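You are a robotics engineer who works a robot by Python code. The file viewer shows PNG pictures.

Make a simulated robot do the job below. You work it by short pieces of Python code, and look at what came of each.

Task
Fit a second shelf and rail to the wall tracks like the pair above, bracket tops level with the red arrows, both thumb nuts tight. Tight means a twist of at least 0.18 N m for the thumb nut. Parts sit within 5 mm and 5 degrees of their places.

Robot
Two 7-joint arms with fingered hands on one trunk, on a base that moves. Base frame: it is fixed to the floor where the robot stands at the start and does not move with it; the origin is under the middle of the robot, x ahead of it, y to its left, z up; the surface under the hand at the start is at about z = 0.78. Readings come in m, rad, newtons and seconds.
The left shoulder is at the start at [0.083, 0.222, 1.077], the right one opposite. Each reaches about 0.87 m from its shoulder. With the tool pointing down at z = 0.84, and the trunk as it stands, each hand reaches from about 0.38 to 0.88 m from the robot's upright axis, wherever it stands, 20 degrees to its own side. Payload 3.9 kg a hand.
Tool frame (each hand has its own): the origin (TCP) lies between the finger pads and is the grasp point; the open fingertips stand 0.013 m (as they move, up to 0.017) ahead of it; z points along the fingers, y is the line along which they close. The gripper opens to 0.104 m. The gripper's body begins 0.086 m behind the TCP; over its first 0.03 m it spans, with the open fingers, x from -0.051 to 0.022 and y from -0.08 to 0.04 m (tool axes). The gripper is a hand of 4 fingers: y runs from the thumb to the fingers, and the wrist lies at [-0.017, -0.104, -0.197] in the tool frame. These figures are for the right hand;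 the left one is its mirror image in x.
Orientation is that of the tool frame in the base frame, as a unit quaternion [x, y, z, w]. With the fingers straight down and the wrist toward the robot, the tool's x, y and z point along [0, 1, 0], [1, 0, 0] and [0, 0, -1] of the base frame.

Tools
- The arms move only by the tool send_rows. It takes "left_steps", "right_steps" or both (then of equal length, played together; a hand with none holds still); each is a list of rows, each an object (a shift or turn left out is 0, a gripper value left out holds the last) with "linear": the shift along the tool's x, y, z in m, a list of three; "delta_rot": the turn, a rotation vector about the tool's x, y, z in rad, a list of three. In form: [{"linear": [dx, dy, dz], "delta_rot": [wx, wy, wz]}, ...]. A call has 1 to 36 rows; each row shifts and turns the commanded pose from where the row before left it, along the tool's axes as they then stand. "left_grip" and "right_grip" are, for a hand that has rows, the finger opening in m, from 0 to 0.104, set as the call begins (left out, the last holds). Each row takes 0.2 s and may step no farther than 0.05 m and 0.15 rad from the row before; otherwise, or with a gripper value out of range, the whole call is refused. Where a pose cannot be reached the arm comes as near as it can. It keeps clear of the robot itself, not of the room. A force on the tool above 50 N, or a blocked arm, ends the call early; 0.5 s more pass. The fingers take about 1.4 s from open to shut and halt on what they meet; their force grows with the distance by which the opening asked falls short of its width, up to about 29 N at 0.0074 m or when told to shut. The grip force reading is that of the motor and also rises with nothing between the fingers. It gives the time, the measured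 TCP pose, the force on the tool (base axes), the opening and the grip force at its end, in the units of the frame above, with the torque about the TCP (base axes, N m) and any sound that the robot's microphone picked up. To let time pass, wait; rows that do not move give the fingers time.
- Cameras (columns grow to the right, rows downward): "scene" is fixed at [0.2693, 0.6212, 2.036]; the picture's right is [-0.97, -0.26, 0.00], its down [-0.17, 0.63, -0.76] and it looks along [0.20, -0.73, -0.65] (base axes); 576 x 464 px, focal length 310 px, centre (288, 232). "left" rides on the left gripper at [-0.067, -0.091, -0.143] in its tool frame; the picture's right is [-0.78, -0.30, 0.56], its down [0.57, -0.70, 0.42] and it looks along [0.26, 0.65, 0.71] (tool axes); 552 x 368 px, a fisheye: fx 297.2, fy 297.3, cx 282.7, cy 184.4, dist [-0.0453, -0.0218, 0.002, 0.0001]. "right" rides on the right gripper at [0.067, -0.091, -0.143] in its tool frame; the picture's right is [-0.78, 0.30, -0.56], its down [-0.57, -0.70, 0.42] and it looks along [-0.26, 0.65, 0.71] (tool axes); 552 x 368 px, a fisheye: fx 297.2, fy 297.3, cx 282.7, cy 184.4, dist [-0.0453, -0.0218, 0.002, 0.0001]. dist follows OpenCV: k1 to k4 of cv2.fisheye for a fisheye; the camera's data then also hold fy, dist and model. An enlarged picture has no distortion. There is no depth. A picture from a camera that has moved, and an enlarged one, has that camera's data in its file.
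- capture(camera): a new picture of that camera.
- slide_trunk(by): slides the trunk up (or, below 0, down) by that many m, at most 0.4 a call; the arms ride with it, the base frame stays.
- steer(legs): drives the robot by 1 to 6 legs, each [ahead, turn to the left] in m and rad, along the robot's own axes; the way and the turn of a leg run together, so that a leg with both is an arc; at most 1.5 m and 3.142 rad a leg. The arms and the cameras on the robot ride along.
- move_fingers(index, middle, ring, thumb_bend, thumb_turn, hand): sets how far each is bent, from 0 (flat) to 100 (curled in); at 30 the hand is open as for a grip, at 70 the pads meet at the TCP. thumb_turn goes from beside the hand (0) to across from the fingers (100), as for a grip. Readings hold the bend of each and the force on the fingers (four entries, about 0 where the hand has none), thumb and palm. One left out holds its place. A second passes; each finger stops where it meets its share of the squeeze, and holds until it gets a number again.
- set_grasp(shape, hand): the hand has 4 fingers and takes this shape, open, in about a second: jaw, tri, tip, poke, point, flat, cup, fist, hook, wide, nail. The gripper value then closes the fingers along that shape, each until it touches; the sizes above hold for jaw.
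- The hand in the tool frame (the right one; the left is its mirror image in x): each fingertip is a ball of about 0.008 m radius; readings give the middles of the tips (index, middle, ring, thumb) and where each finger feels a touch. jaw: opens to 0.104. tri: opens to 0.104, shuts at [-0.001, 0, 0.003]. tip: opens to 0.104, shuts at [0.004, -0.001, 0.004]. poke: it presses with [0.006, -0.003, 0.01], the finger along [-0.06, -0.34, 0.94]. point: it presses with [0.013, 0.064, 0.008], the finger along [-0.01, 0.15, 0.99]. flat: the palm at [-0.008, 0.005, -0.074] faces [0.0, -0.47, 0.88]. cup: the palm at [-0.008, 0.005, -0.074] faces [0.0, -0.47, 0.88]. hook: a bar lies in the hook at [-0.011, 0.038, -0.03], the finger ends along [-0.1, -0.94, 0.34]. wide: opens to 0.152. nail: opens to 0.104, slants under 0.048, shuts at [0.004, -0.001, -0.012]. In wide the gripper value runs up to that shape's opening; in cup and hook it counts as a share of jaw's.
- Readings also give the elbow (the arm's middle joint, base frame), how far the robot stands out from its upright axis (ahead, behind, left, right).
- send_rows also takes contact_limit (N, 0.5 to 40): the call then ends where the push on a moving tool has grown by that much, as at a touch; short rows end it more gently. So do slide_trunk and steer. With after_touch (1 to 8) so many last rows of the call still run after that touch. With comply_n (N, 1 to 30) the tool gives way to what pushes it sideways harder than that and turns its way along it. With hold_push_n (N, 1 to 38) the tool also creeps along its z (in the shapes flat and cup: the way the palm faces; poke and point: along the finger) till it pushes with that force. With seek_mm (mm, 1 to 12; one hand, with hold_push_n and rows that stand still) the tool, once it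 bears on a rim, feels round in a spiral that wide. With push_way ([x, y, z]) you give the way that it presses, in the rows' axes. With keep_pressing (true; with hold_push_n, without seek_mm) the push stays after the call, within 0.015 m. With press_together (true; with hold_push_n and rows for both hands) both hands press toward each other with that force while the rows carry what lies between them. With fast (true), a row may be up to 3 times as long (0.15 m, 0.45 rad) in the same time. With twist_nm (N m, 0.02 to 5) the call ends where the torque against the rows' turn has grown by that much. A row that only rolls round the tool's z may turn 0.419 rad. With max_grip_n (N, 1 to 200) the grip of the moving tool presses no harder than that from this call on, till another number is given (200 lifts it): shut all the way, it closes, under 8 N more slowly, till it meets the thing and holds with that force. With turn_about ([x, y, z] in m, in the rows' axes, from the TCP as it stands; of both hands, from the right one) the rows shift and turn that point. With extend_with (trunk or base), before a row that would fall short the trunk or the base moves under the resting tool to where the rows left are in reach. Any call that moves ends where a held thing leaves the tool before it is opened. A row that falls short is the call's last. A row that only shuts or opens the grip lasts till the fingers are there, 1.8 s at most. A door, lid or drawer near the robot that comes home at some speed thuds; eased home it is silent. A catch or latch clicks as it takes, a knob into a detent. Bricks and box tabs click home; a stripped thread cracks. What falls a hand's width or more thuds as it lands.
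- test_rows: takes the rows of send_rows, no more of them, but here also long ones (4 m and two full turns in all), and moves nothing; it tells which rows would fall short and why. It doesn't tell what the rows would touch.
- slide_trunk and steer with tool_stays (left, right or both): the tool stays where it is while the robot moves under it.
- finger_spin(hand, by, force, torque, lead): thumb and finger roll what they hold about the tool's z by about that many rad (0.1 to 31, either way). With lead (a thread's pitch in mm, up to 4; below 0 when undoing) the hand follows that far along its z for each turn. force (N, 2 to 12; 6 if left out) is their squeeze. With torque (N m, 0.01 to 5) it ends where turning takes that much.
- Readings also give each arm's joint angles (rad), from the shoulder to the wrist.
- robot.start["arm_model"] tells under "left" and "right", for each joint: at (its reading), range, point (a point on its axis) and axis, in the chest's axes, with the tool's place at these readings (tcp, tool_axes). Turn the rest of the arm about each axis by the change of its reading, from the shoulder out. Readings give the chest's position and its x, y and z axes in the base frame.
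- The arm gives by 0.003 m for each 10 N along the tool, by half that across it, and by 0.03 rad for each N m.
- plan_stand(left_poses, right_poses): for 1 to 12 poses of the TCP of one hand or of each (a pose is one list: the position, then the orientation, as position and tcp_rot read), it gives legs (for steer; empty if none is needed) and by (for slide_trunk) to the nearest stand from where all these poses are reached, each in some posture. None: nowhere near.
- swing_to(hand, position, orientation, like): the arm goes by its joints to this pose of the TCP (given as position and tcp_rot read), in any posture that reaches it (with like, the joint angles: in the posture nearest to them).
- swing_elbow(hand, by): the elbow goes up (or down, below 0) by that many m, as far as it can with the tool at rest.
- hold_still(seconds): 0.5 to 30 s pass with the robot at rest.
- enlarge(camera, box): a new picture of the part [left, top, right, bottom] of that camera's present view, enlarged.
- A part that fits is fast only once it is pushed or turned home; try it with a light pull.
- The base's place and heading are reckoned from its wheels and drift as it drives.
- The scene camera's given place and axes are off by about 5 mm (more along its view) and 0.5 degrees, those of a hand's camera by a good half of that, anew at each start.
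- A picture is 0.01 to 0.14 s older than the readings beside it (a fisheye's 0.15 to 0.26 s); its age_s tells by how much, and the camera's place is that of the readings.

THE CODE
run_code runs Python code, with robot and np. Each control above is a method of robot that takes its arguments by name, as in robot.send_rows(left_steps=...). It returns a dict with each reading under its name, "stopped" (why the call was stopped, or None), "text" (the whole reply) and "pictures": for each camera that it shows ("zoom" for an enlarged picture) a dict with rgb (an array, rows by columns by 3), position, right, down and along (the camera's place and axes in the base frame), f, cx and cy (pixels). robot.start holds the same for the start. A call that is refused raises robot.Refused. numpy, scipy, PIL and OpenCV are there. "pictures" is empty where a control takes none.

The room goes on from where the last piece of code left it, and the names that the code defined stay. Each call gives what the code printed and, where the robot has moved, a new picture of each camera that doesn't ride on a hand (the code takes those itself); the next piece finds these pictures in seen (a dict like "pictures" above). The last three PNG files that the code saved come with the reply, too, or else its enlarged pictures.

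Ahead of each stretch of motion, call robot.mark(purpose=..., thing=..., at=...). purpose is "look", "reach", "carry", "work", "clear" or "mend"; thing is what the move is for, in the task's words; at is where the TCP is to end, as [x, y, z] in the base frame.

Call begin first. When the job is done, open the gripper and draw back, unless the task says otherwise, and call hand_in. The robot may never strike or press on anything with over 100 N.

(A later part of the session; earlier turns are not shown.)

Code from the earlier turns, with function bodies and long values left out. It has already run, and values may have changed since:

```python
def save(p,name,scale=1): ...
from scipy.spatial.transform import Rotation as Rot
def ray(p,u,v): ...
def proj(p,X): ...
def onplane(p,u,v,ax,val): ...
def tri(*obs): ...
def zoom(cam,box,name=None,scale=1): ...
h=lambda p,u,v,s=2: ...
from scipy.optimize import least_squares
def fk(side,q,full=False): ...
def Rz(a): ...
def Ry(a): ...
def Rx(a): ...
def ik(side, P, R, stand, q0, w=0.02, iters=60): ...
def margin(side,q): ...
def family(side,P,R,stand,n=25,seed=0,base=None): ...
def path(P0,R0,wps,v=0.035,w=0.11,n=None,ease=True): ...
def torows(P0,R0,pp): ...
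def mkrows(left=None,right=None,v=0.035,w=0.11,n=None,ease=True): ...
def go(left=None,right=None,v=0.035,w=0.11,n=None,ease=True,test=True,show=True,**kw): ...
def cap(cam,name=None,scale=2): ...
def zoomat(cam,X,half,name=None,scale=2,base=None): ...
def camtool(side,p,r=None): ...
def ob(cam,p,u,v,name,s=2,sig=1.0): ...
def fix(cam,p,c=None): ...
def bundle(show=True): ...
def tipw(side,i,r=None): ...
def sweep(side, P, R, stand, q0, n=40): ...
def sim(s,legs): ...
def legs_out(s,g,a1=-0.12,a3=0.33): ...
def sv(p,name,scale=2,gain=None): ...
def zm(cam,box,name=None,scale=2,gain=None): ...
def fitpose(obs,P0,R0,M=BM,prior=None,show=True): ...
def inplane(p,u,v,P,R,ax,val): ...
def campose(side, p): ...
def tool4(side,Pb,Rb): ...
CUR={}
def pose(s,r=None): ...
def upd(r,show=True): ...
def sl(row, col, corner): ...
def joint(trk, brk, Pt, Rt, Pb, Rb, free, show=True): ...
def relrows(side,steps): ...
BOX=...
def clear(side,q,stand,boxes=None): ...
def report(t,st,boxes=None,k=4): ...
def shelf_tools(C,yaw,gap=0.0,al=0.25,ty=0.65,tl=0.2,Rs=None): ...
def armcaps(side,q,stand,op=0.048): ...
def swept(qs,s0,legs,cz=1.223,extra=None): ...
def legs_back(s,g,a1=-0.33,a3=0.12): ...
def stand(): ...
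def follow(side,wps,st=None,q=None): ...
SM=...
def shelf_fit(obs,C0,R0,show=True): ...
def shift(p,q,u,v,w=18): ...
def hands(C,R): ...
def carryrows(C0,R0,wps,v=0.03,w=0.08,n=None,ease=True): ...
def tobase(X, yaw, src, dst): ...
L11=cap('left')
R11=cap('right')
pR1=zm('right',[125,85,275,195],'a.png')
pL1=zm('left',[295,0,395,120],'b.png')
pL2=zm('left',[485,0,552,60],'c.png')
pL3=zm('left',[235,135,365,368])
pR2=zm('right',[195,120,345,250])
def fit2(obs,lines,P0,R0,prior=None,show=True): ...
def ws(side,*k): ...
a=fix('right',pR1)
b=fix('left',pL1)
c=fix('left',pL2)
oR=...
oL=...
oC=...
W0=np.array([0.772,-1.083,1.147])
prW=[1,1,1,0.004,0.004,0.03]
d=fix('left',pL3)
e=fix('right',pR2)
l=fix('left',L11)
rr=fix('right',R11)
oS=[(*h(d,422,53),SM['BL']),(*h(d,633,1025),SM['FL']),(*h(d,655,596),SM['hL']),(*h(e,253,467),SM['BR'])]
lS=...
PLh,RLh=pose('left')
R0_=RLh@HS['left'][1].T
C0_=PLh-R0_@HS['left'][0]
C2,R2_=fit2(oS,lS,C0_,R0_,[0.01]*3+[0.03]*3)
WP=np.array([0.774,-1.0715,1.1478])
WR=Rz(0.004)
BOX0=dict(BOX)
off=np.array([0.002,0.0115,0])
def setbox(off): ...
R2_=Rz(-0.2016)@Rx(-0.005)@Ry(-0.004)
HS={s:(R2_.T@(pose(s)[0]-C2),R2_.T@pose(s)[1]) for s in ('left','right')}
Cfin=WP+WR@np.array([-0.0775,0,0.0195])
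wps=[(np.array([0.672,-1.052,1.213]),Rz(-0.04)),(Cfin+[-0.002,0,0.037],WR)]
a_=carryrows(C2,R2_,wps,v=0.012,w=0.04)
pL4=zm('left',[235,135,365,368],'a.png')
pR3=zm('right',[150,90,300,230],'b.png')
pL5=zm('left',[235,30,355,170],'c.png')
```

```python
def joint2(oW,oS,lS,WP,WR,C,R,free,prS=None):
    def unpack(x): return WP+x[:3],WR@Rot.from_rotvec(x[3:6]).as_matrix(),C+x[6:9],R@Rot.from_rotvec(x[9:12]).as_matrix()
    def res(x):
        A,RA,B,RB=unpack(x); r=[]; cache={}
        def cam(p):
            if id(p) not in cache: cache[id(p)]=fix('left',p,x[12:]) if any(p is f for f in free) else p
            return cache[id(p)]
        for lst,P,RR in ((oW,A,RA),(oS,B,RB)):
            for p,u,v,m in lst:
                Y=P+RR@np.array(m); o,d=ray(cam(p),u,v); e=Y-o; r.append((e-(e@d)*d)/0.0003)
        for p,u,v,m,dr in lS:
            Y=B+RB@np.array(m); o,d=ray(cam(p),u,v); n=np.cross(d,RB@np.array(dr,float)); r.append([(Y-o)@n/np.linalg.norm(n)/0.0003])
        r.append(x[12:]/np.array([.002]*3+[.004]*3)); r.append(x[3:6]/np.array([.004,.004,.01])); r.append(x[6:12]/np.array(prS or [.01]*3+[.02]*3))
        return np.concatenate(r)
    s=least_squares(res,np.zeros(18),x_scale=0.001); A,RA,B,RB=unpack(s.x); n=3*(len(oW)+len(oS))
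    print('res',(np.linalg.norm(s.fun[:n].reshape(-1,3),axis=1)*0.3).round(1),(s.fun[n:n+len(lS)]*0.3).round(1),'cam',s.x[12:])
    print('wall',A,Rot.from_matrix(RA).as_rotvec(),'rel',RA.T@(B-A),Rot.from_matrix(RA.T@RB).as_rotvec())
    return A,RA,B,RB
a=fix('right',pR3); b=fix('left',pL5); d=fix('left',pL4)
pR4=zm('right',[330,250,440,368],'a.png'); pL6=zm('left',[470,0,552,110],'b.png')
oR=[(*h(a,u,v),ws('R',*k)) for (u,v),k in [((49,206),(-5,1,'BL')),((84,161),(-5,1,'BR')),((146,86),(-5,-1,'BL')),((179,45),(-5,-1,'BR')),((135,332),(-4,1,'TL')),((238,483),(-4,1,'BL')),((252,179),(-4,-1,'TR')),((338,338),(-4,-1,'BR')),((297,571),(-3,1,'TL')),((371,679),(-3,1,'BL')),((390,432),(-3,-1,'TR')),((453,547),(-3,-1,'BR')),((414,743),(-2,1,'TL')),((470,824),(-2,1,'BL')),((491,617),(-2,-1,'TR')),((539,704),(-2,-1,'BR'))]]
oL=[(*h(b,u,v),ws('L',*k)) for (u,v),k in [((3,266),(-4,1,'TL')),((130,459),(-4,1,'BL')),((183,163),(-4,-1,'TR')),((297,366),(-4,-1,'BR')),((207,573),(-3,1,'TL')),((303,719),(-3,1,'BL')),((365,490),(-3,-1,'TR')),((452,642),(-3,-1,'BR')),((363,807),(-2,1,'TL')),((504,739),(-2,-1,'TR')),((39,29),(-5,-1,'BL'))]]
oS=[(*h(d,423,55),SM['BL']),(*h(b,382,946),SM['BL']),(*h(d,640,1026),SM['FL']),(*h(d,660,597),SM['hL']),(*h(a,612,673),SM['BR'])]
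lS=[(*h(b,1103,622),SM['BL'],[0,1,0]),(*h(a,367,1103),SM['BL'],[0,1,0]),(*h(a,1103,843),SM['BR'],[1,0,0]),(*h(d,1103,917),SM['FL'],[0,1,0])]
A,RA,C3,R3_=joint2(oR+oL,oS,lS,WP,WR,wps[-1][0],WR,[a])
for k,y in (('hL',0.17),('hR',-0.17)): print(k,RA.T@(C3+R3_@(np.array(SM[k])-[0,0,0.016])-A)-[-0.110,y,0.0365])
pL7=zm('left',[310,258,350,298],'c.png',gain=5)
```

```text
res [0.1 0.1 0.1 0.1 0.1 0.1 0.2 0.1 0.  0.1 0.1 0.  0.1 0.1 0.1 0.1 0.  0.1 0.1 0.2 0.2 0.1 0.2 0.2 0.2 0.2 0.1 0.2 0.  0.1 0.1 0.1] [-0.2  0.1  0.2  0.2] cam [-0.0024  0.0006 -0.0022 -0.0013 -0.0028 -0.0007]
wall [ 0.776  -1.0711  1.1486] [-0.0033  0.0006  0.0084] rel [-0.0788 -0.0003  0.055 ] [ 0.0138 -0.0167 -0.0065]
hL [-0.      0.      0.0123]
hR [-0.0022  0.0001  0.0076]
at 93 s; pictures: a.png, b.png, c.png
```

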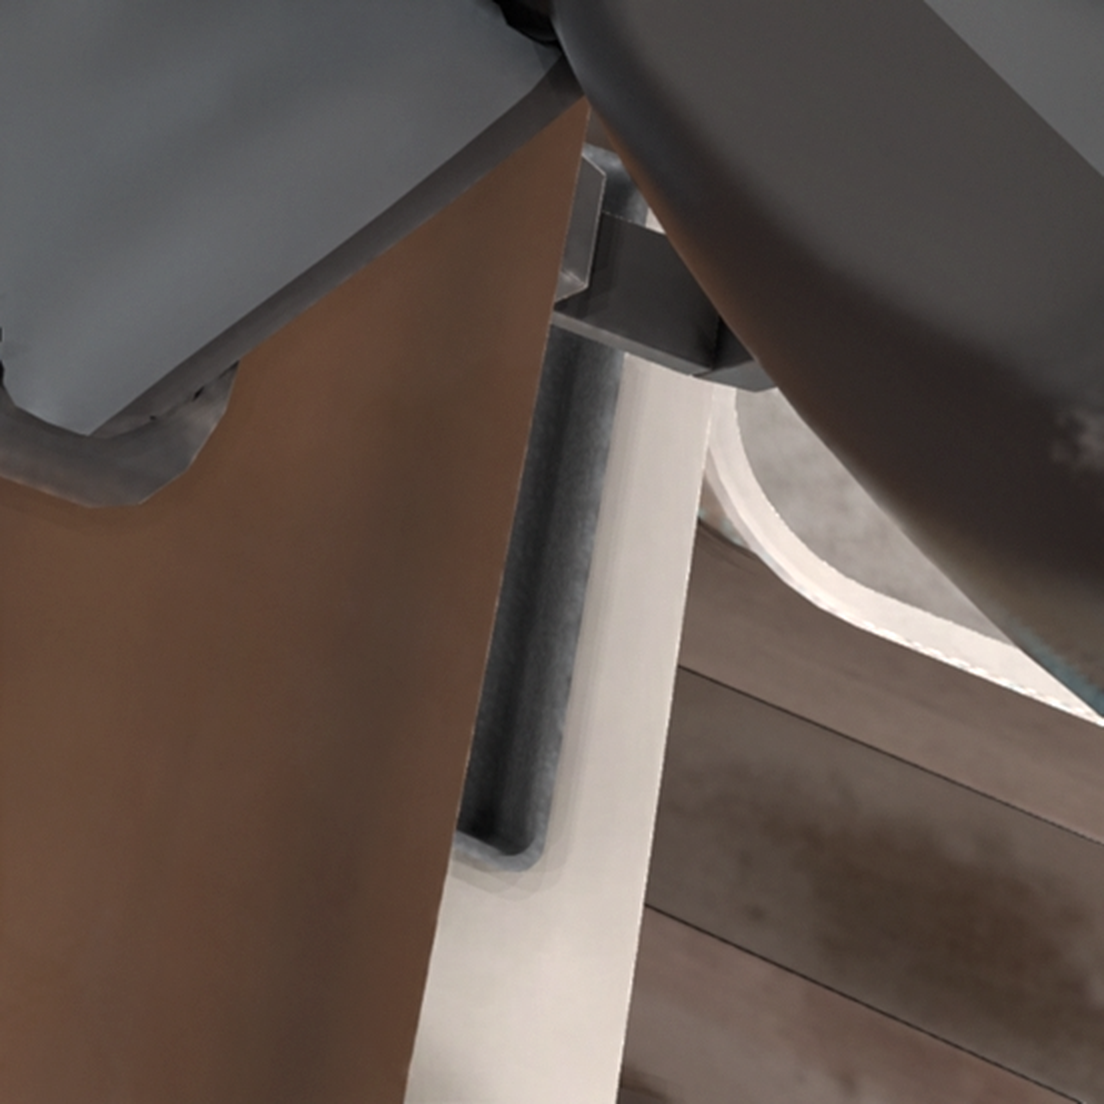

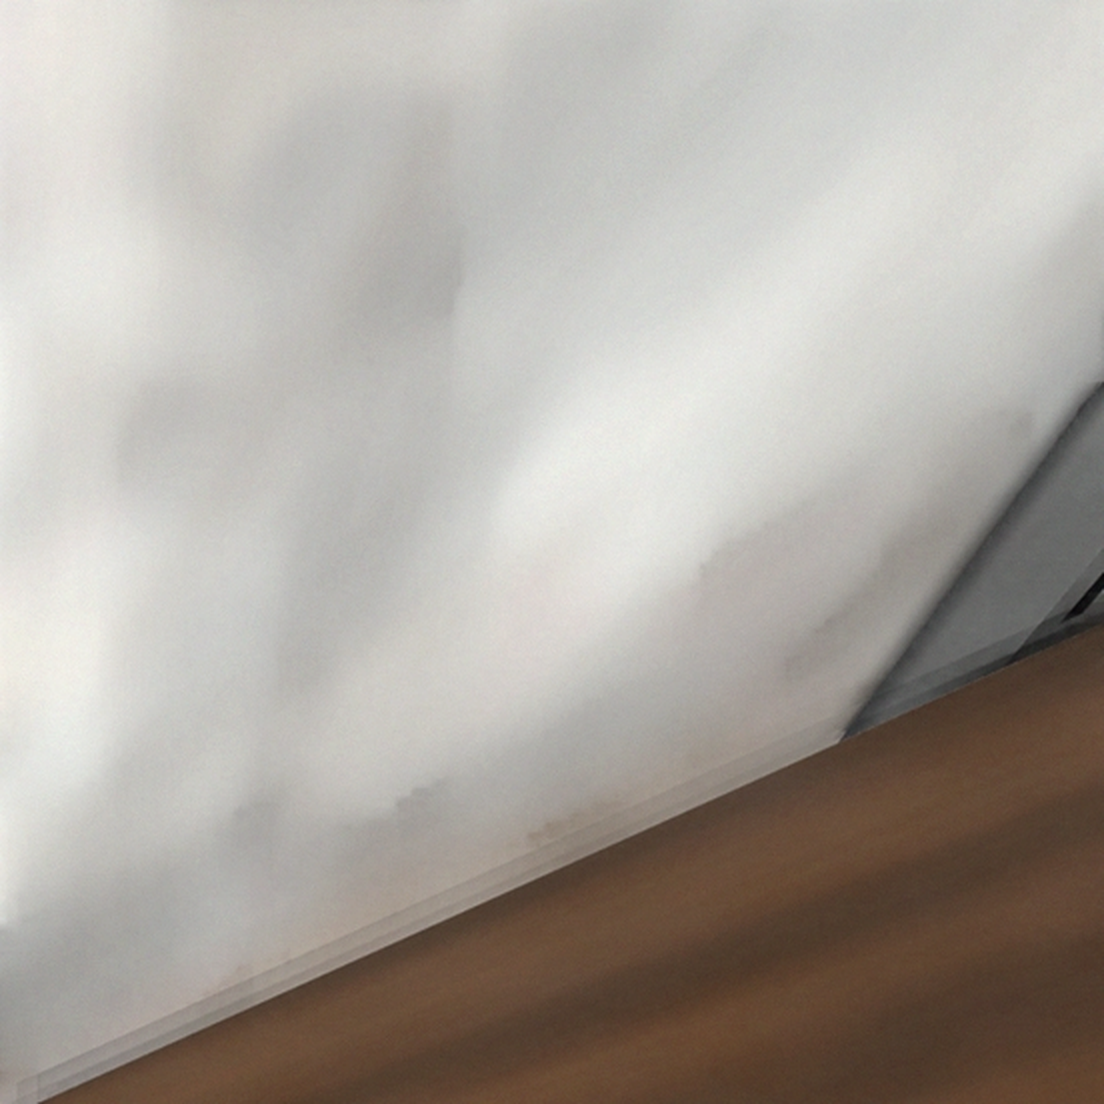

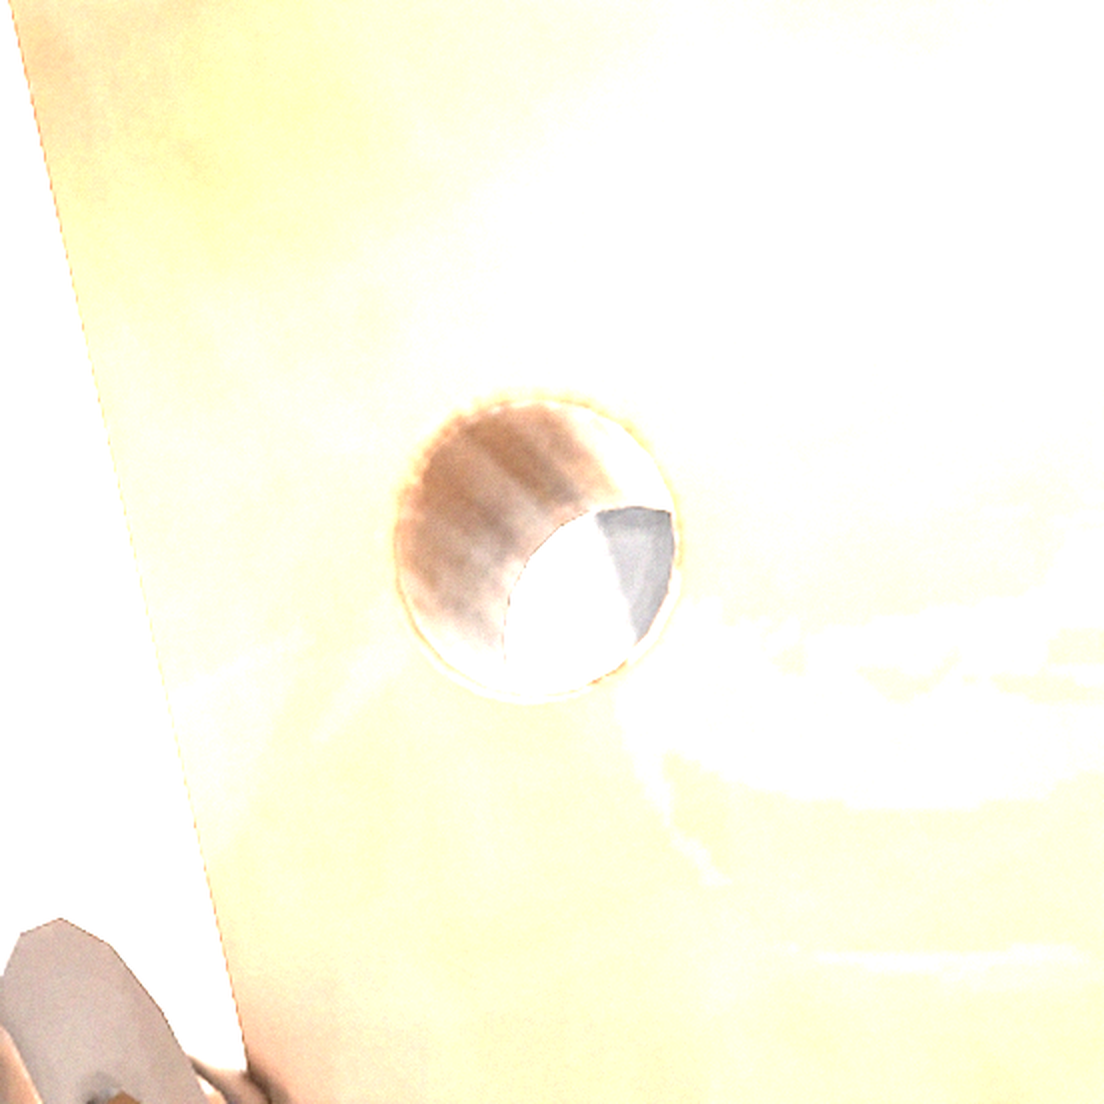

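```python
CUR['left']=campose('left',pL4); CUR['right']=campose('right',pR3)
Rlev=R3_@Rot.from_rotvec([-0.0138,0.011,0.0065]).as_matrix()
Cn=C3+RA@np.array([0.0011,0,0])
wps=[(Cn+[0,0,-0.004],Rlev),(Cn+[0,0,-0.016],Rlev)]
a_=carryrows(C3,R3_,wps,v=0.003,w=0.02,ease=False); print(len(a_['left_steps']))
robot.mark(purpose='carry',thing='shelf',at=(pose('right')[0]+[0.002,0,-0.034]).tolist())
try: r=upd(robot.send_rows(**a_,hold_push_n=16,press_together=True,contact_limit=5))
except robot.Refused as ex_: print(ex_)
pL8=zm('left',[310,258,350,298],'a.png'); pR5=zm('right',[150,90,300,230],'b.png')
```

```text
6
stopped: None | clock 95.2 | base [0.0876, -0.8219, -0.446] chest [0.0902, -0.8202, 1.2205]
  left [0.6927, -0.8785, 1.1916] [0.648, 0.756, -0.071, 0.067] F [1.1, 16.5, -2.6] T [0.09, 0.04, 0.26] open 0.0774 gf 0.0 ff [10.5, 0.0, 0.0, 0.0, 6.0, 0.1]
     q [0.93, 0.983, -0.419, 2.136, 0.881, -1.993, 1.524] elbow [0.5309, -0.5669, 1.1676]
  right [0.7043, -1.2172, 1.2147] [0.949, 0.012, 0.29, -0.125] F [-0.4, -16.4, -1.7] T [-0.33, -0.05, 0.14] open 0.0802 gf 0.1 ff [0.1, 8.2, 8.2, 0.1, 0.0, 0.0]
     q [1.663, 0.876, -1.143, 1.197, -1.957, 1.428, -1.18] elbow [0.2545, -1.2725, 1.3203]
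  extra: ["left joints allow a turn about the tool's z of: [4.189, -2.094]", "right joints allow a turn about the tool's z of: [1.047, -1.396]"]
at 95 s; pictures: scene, a.png, b.png
```

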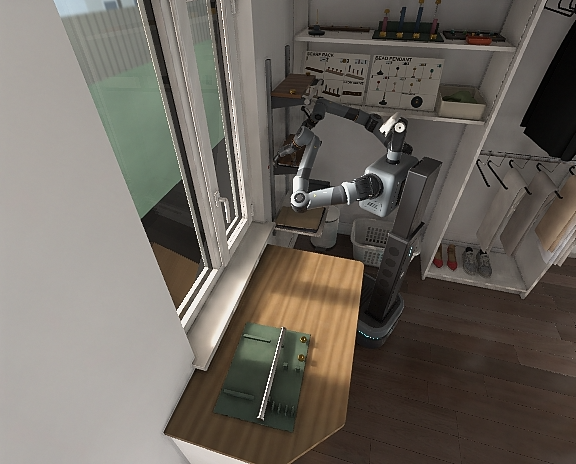

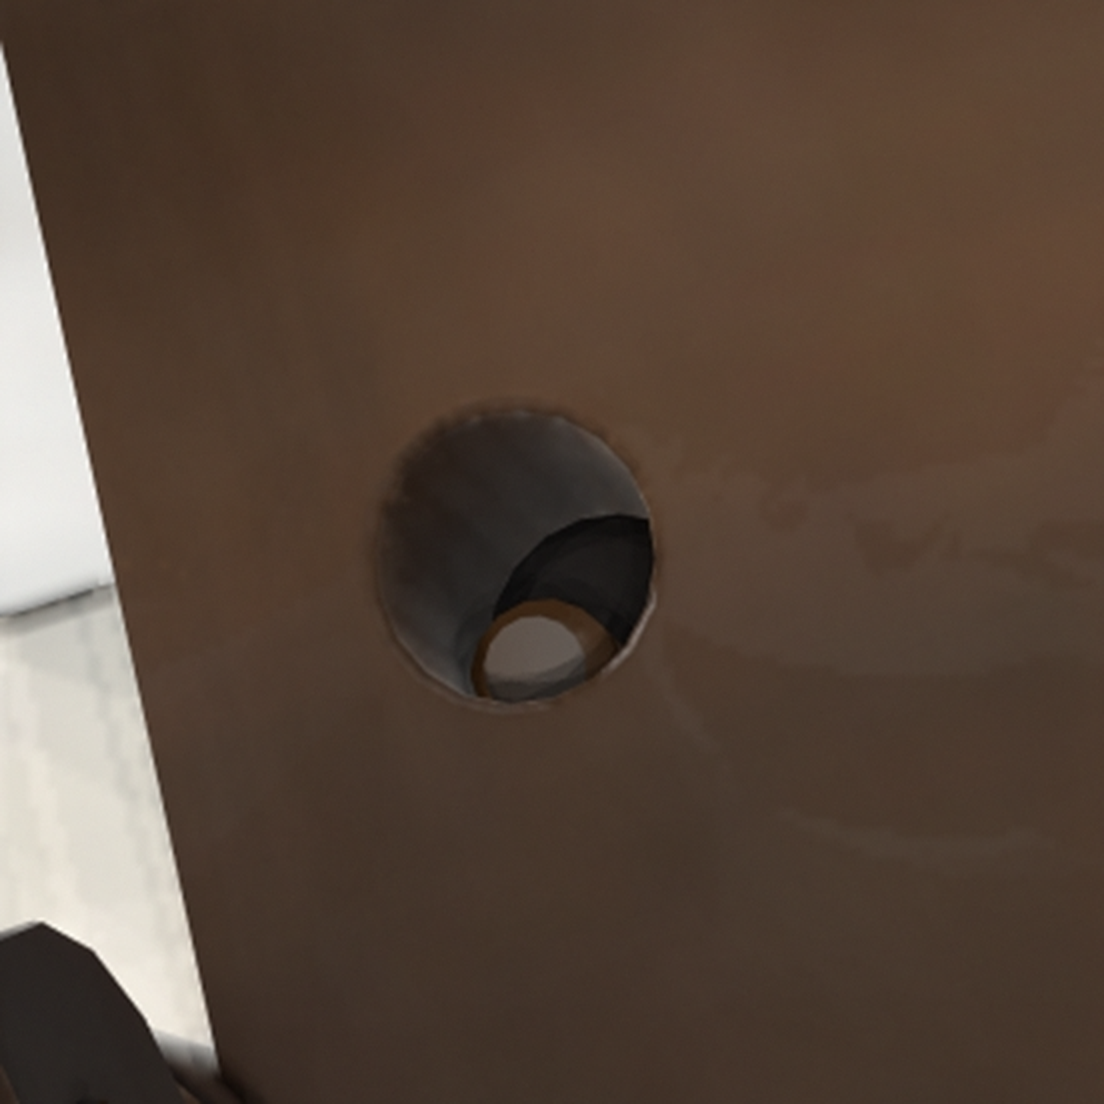

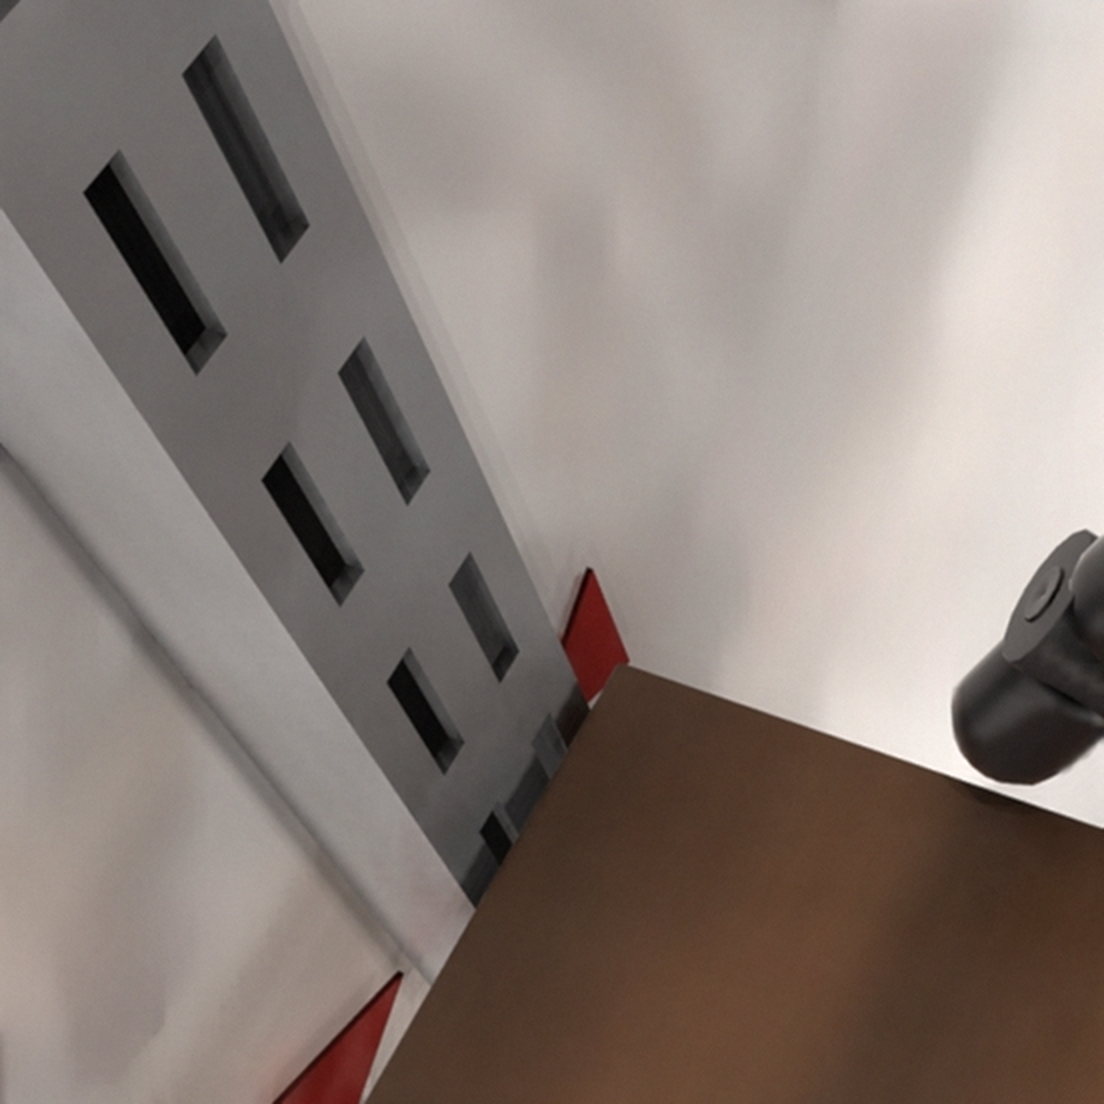

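```python
st_=[[0,0.001,-0.003]]+[[0,0,-0.004]]*3+[[0,0,-0.003]]*2+[[0,0,-0.002]]*2
P,R=pose('right'); mid=(R.T@(Cn+[0,0,-0.016]-P)).tolist()
r=upd(robot.send_rows(left_steps=relrows('left',st_),right_steps=relrows('right',st_),hold_push_n=14,press_together=True,turn_about=mid,contact_limit=5))
pL9=zm('left',[235,135,365,368],'a.png'); pR6=zm('right',[150,90,300,230],'b.png'); pR7=zm('right',[330,250,440,368],'c.png')
```

```text
stopped: stopped in row 8 (left hand): the force on the tool changed by as much as was asked; the commanded pose now lies on the row's line, as far along as the tool got | clock 97.2 | base [0.0876, -0.8219, -0.446] chest [0.0896, -0.8202, 1.2205]
  left [0.6923, -0.8736, 1.1723] [0.648, 0.755, -0.07, 0.067] F [0.2, 5.2, -0.2] T [0.01, 0.01, -0.11] open 0.0774 gf 0.5 ff [1.7, 0.1, 0.0, 0.0, 4.1, 0.0]
     q [0.871, 0.995, -0.419, 2.164, 0.853, -1.96, 1.527] elbow [0.5239, -0.5561, 1.1589]
  right [0.7043, -1.2221, 1.1931] [0.949, 0.013, 0.289, -0.122] F [-0.6, -6.9, -0.8] T [-0.15, -0.03, 0.08] open 0.077 gf 0.0 ff [0.0, 3.1, 3.4, 0.0, 0.0, 0.0]
     q [1.63, 0.883, -1.159, 1.223, -1.974, 1.398, -1.157] elbow [0.2534, -1.2744, 1.307]
  extra: ["left joints allow a turn about the tool's z of: [4.363, -1.571]", "right joints allow a turn about the tool's z of: [1.047, -1.222]", "stopped in row 8 (left hand): the force on the tool changed by as much as was asked; the commanded pose now lies on the row's line, as far along as the tool got"]
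at 97 s; pictures: scene, a.png, b.png, c.png
```

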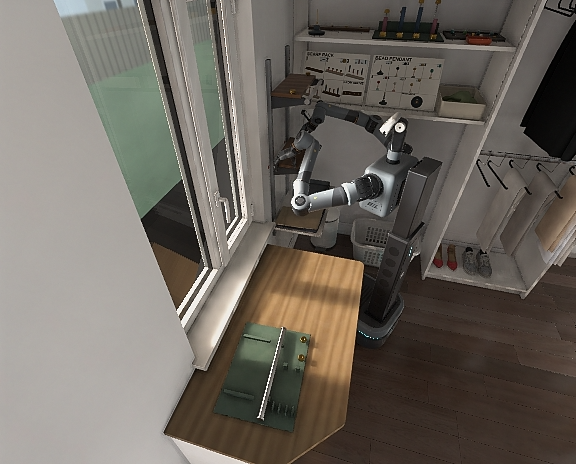

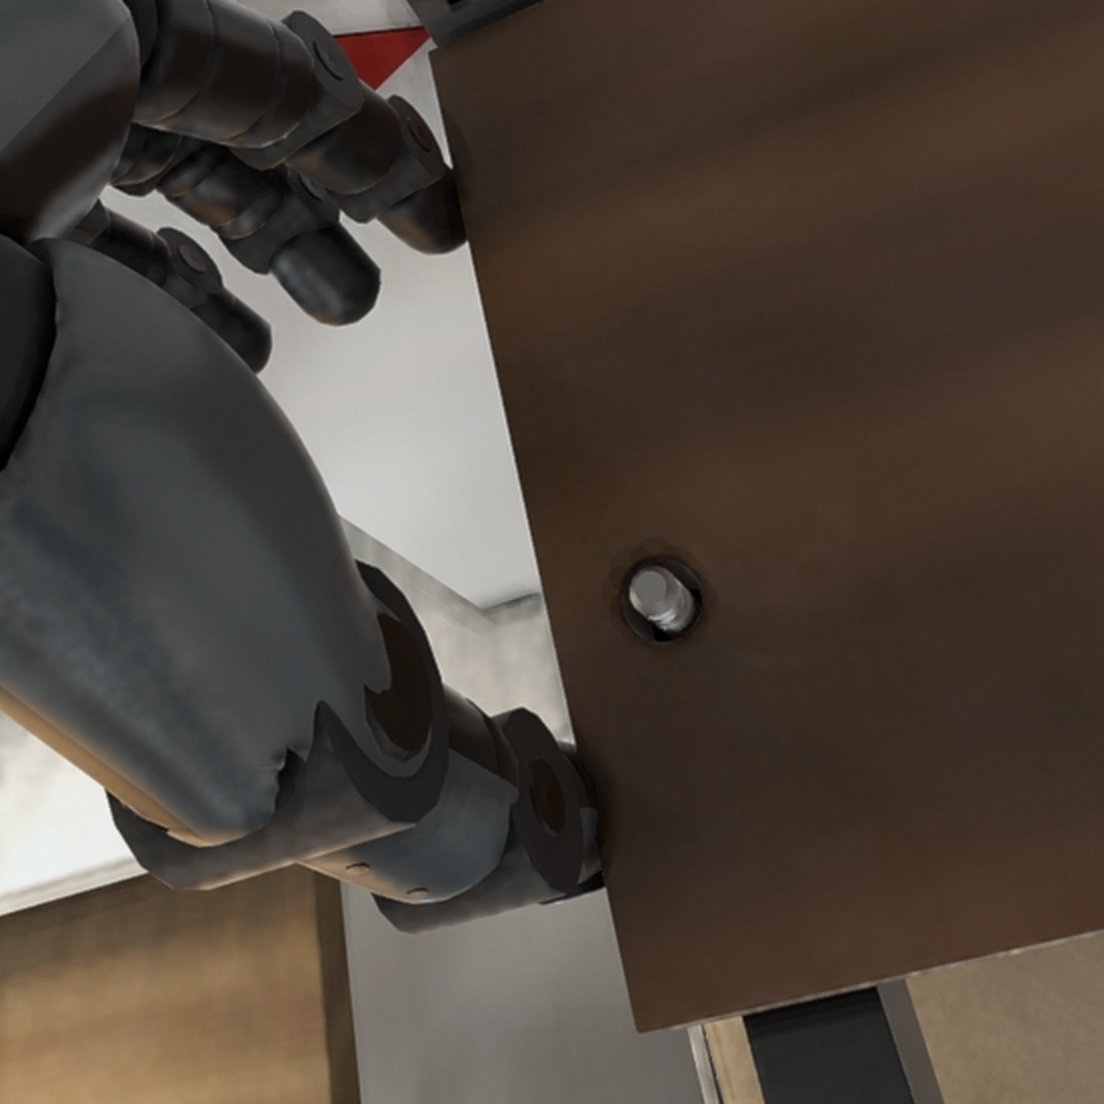

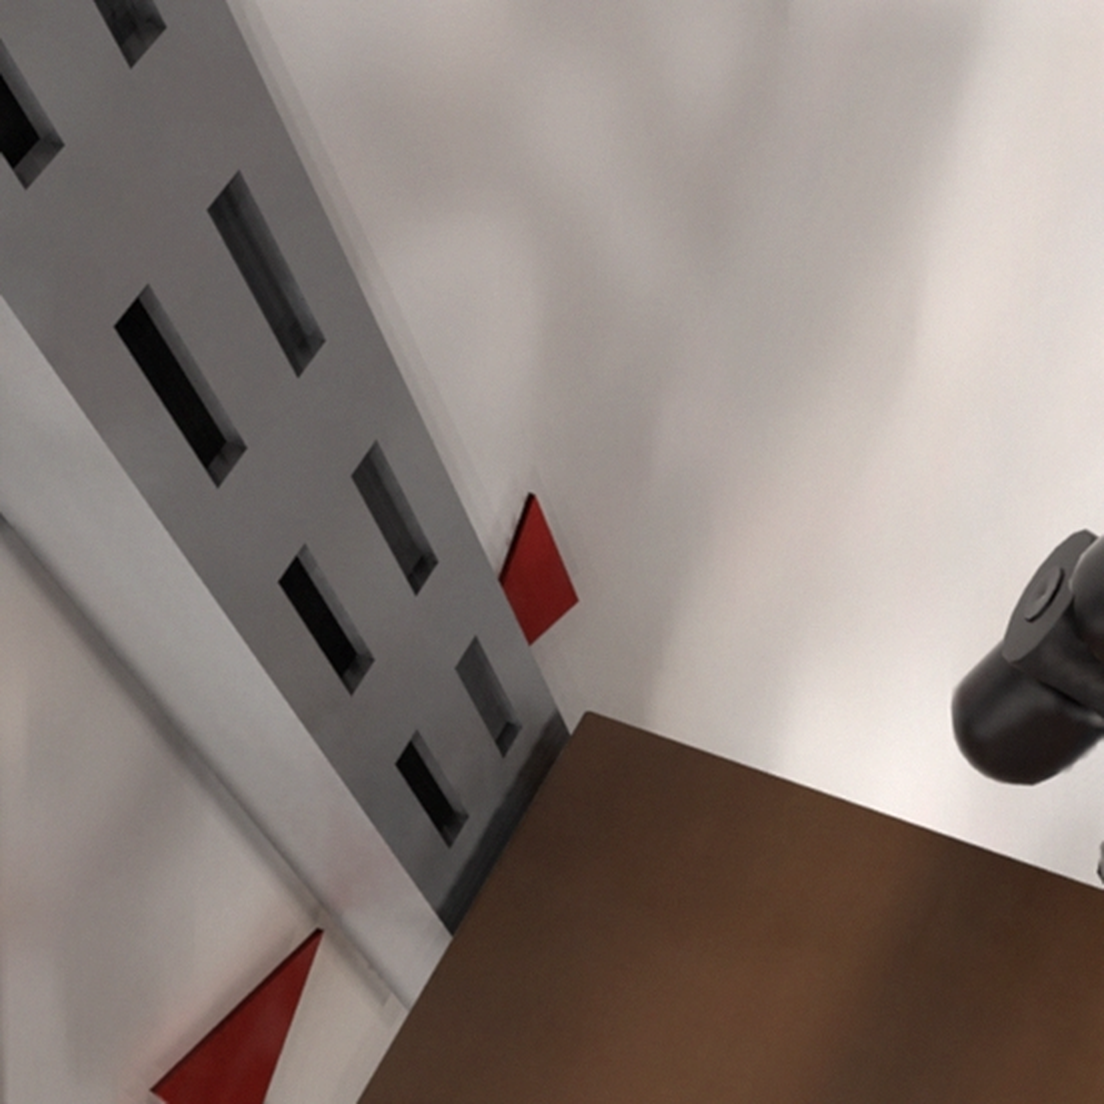

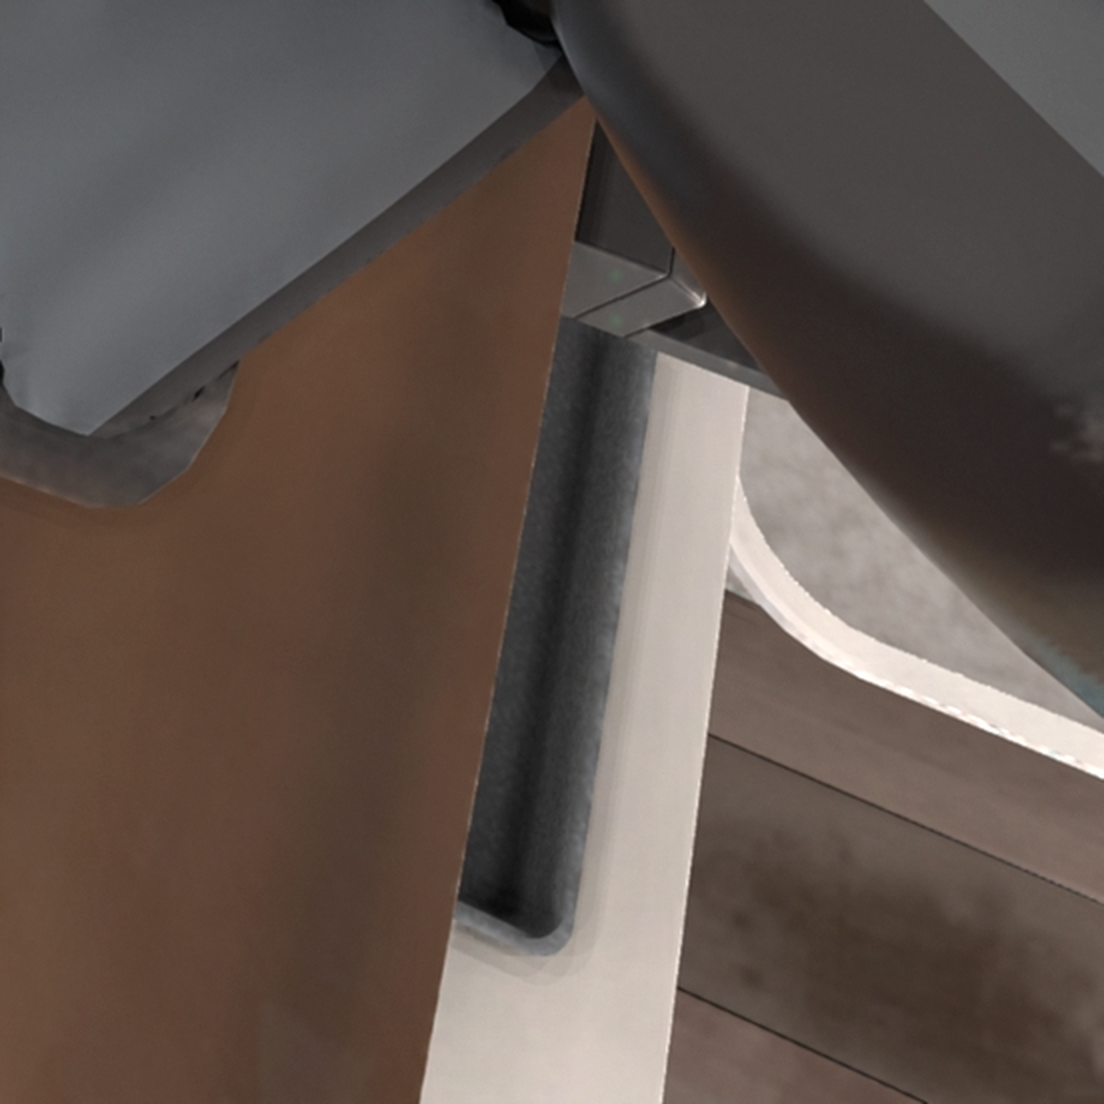

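```python
for s in ('left','right'):
    print(s,[np.round(tipw(s,i),4).tolist() for i in range(4)])
PL,RL=pose('left'); PR,RR=pose('right')
print(np.round(RL,3)); print(np.round(RR,3))
print(BOX)
wl=[(PL+[0,0.012,0.002],RL),(PL+[-0.02,0.03,0.04],RL),(np.array([0.60,-0.83,1.225]),RL)]
wr=[(PR+[0,-0.008,0.002],RR),(PR+[-0.02,-0.008,0.022],RR),(PR+[-0.06,0.0,0.035],RR),(np.array([0.545,-1.14,1.225]),RR)]
for s,w in (('left',wl),('right',wr)):
    q,ww=follow(s,w); print(s,np.round(q,2)); print(ww)
pl=cap('left','a.png'); pr=cap('right','b.png')
```

```text
left [[0.7403, -0.8786, 1.1695], [0.7368, -0.8572, 1.166], [0.7344, -0.8331, 1.1647], [0.6454, -0.8778, 1.1694]]
right [[0.7204, -1.2687, 1.1854], [0.7014, -1.262, 1.1746], [0.681, -1.2613, 1.1639], [0.7011, -1.1741, 1.202]]
[[-0.151  0.989  0.01 ]
 [ 0.97   0.15  -0.193]
 [-0.192 -0.019 -0.981]]
[[ 0.832  0.095  0.546]
 [-0.046 -0.97   0.239]
 [ 0.552 -0.224 -0.803]]
{'closet': (array([-0.388 , -1.8885,  1.31  ]), array([ 0.802 , -1.3985,  1.345 ])), 'sheets': (array([-0.298 , -1.8885,  1.34  ]), array([ 0.802 , -1.4785,  1.65  ])), 'wall': (array([ 0.795 , -1.9885,  0.    ]), array([0.902 , 1.0115, 2.5   ])), 'upBrR': (array([ 0.57  , -1.2535,  1.505 ]), array([ 0.774 , -1.2335,  1.56  ])), 'upBrR2': (array([ 0.682 , -1.2535,  1.48  ]), array([ 0.774 , -1.2335,  1.56  ])), 'upBrL': (array([ 0.57  , -0.9105,  1.505 ]), array([ 0.774 , -0.8905,  1.56  ])), 'upBrL2': (array([ 0.682 , -0.9105,  1.48  ]), array([ 0.774 , -0.8905,  1.56  ])), 'upRail': (array([ 0.576 , -1.2685,  1.518 ]), array([ 0.602 , -0.8735,  1.55  ])), 'upShelf': (array([ 0.622 , -1.2585,  1.542 ]), array([ 0.774 , -0.8835,  1.56  ])), 'trkR': (array([ 0.774 , -1.2555,  0.6   ]), array([ 0.802 , -1.2295,  1.7   ])), 'trkL': (array([ 0.774 , -0.9135,  0.6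   ]), array([ 0.802 , -0.8875,  1.7   ])), 'brR': (array([ 0.569 , -1.2515,  1.095 ]), array([ 0.774 , -1.2345,  1.16  ])), 'brL': (array([ 0.569 , -0.9095,  1.095 ]), array([ 0.774 , -0.8925,  1.16  ])), 'studR': (array([ 0.66  , -1.2465,  1.16  ]), array([ 0.668 , -1.2395,  1.185 ])), 'studL': (array([ 0.66  , -0.9045,  1.16  ]), array([ 0.668 , -0.8965,  1.185 ])), 'table': (array([ 0.175 , -0.6485,  0.74  ]), array([0.802 , 0.3865, 0.78  ])), 'low': (array([ 0.452 , -1.3785,  0.76  ]), array([ 0.782 , -0.7685,  0.85  ])), 'divider': (array([-0.408 , -1.8885,  0.    ]), array([-0.368 , -1.3385,  2.4   ])), 'clothes': (array([-1.298 , -1.8885,  0.6   ]), array([-0.408 , -1.2885,  2.    ]))}
left [ 0.91  1.33 -0.25  2.45  1.32 -1.99  1.75]
[((0.007, 'thumb', 'brL'), 0.0002), ((0.019, 'thumb', 'brL'), 0.0), ((0.033, 'thumb', 'studL'), 0.0002), ((0.048, 'knuck', 'wall'), 0.0002), ((0.058, 'thumb', 'brL'), 0.0002), ((0.059, 'tips', 'studL'), 0.0002), ((0.058, 'tips', 'studL'), 0.0002), ((0.06, 'tips', 'studL'), 0.0002), ((0.061, 'tips', 'studL'), 0.0002)]
right [ 1.66  1.21 -1.06  1.91 -1.82  1.64 -0.83]
[((0.008, 'tips', 'brR'), 0.0001), ((0.013, 'tips', 'brR'), 0.0001), ((0.017, 'tips', 'studR'), 0.0), ((0.018, 'tips', 'studR'), 0.0), ((0.022, 'tips', 'studR'), 0.0), ((0.027, 'tips', 'studR'), 0.0), ((0.027, 'tips', 'brR'), 0.0), ((0.026, 'tips', 'brR'), 0.0), ((0.026, 'elbow', 'closet'), 0.0), ((0.024, 'elbow', 'closet'), 0.0), ((0.023, 'elbow', 'closet'), 0.0), ((0.024, 'elbow', 'closet'), 0.0), ((0.025, 'elbow', 'closet'), 0.0), ((0.025, 'elbow', 'closet'), 0.0)]
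at 97 s; pictures: a.png, b.png
```

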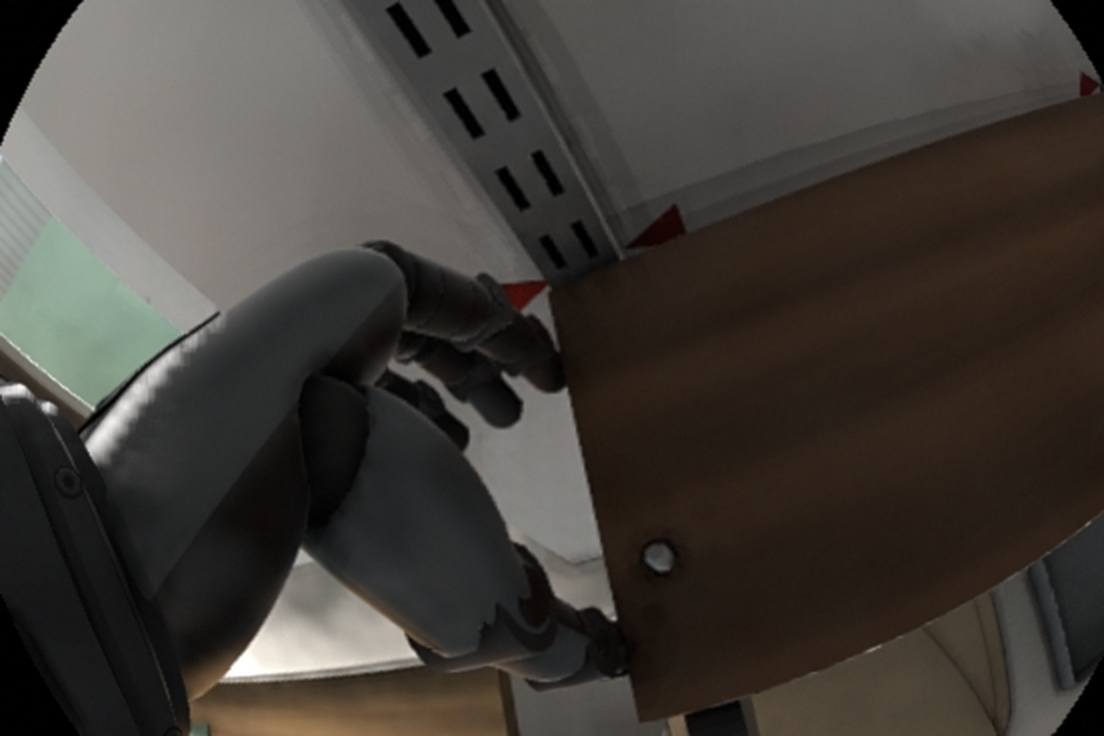

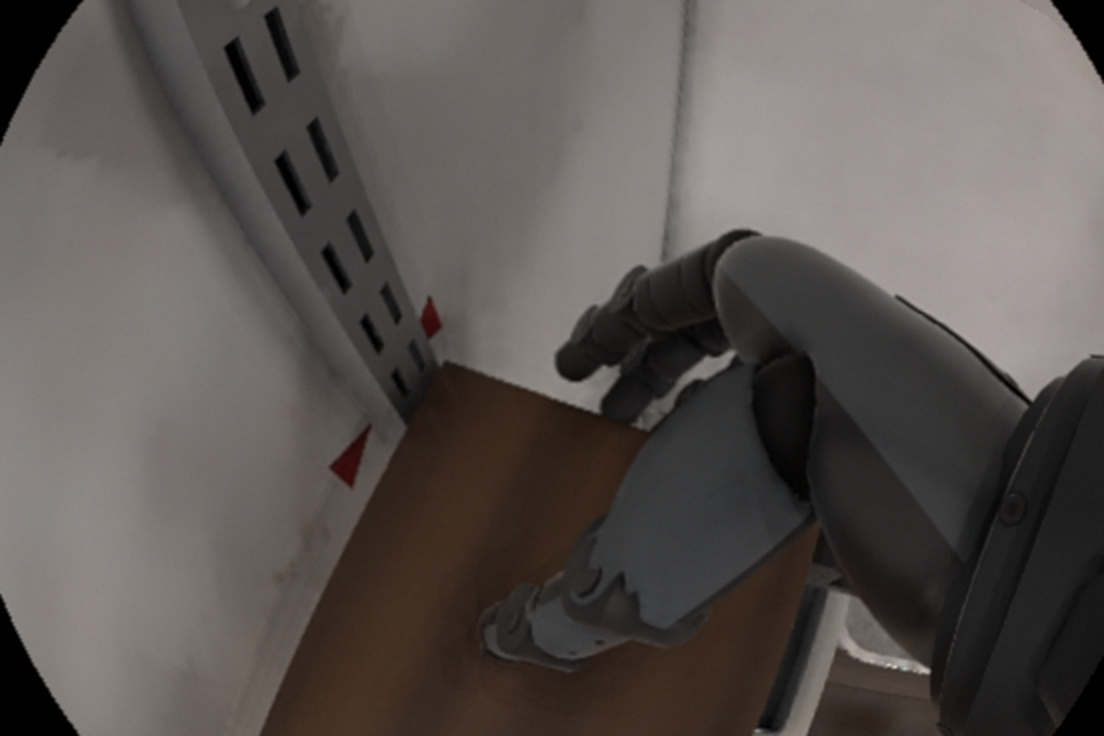

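```python
robot.mark(purpose='clear',thing='shelf',at=[0.60,-0.83,1.225])
wl=[(PL+[0,0.012,0.002],RL),(PL+[-0.012,0.025,0.022],RL),(PL+[-0.03,0.032,0.04],RL),(np.array([0.60,-0.83,1.225]),RL)]
wr=[(PR+[0,-0.008,0.002],RR),(PR+[-0.015,-0.009,0.02],RR),(PR+[-0.06,0.0,0.036],RR),(np.array([0.56,-1.16,1.228]),RR)]
r=go(left=wl,right=wr,v=0.02,contact_limit=None) if False else go(left=wl,right=wr,v=0.022)
pl=cap('left','a.png'); pr=cap('right','b.png')
```

```text
stopped: None | clock 99.9 | base [0.0876, -0.8219, -0.446] chest [0.089, -0.8209, 1.2204]
  left [0.5989, -0.8317, 1.2244] [0.646, 0.757, -0.071, 0.068] F [-0.2, 0.0, -0.3] T [0.01, 0.01, 0.0] open 0.0783 gf 0.1 ff [0.0, 0.1, 0.0, 0.0, 0.0, 0.0]
     q [1.056, 1.532, -0.417, 2.473, 1.44, -1.805, 1.805] elbow [0.4742, -0.4687, 1.2847]
  right [0.5596, -1.1555, 1.2278] [0.949, 0.012, 0.291, -0.125] F [0.4, 0.8, 0.0] T [0.02, -0.03, -0.01] open 0.0794 gf 0.1 ff [0.0, 0.1, 0.0, 0.1, 0.0, 0.0]
     q [1.646, 1.213, -1.058, 1.847, -1.833, 1.613, -0.878] elbow [0.168, -1.3137, 1.3341]
  extra: ["left joints allow a turn about the tool's z of: [0.349, -1.396]", "right joints allow a turn about the tool's z of: [4.538, -1.396]"]
at 100 s; pictures: scene, a.png, b.png
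```

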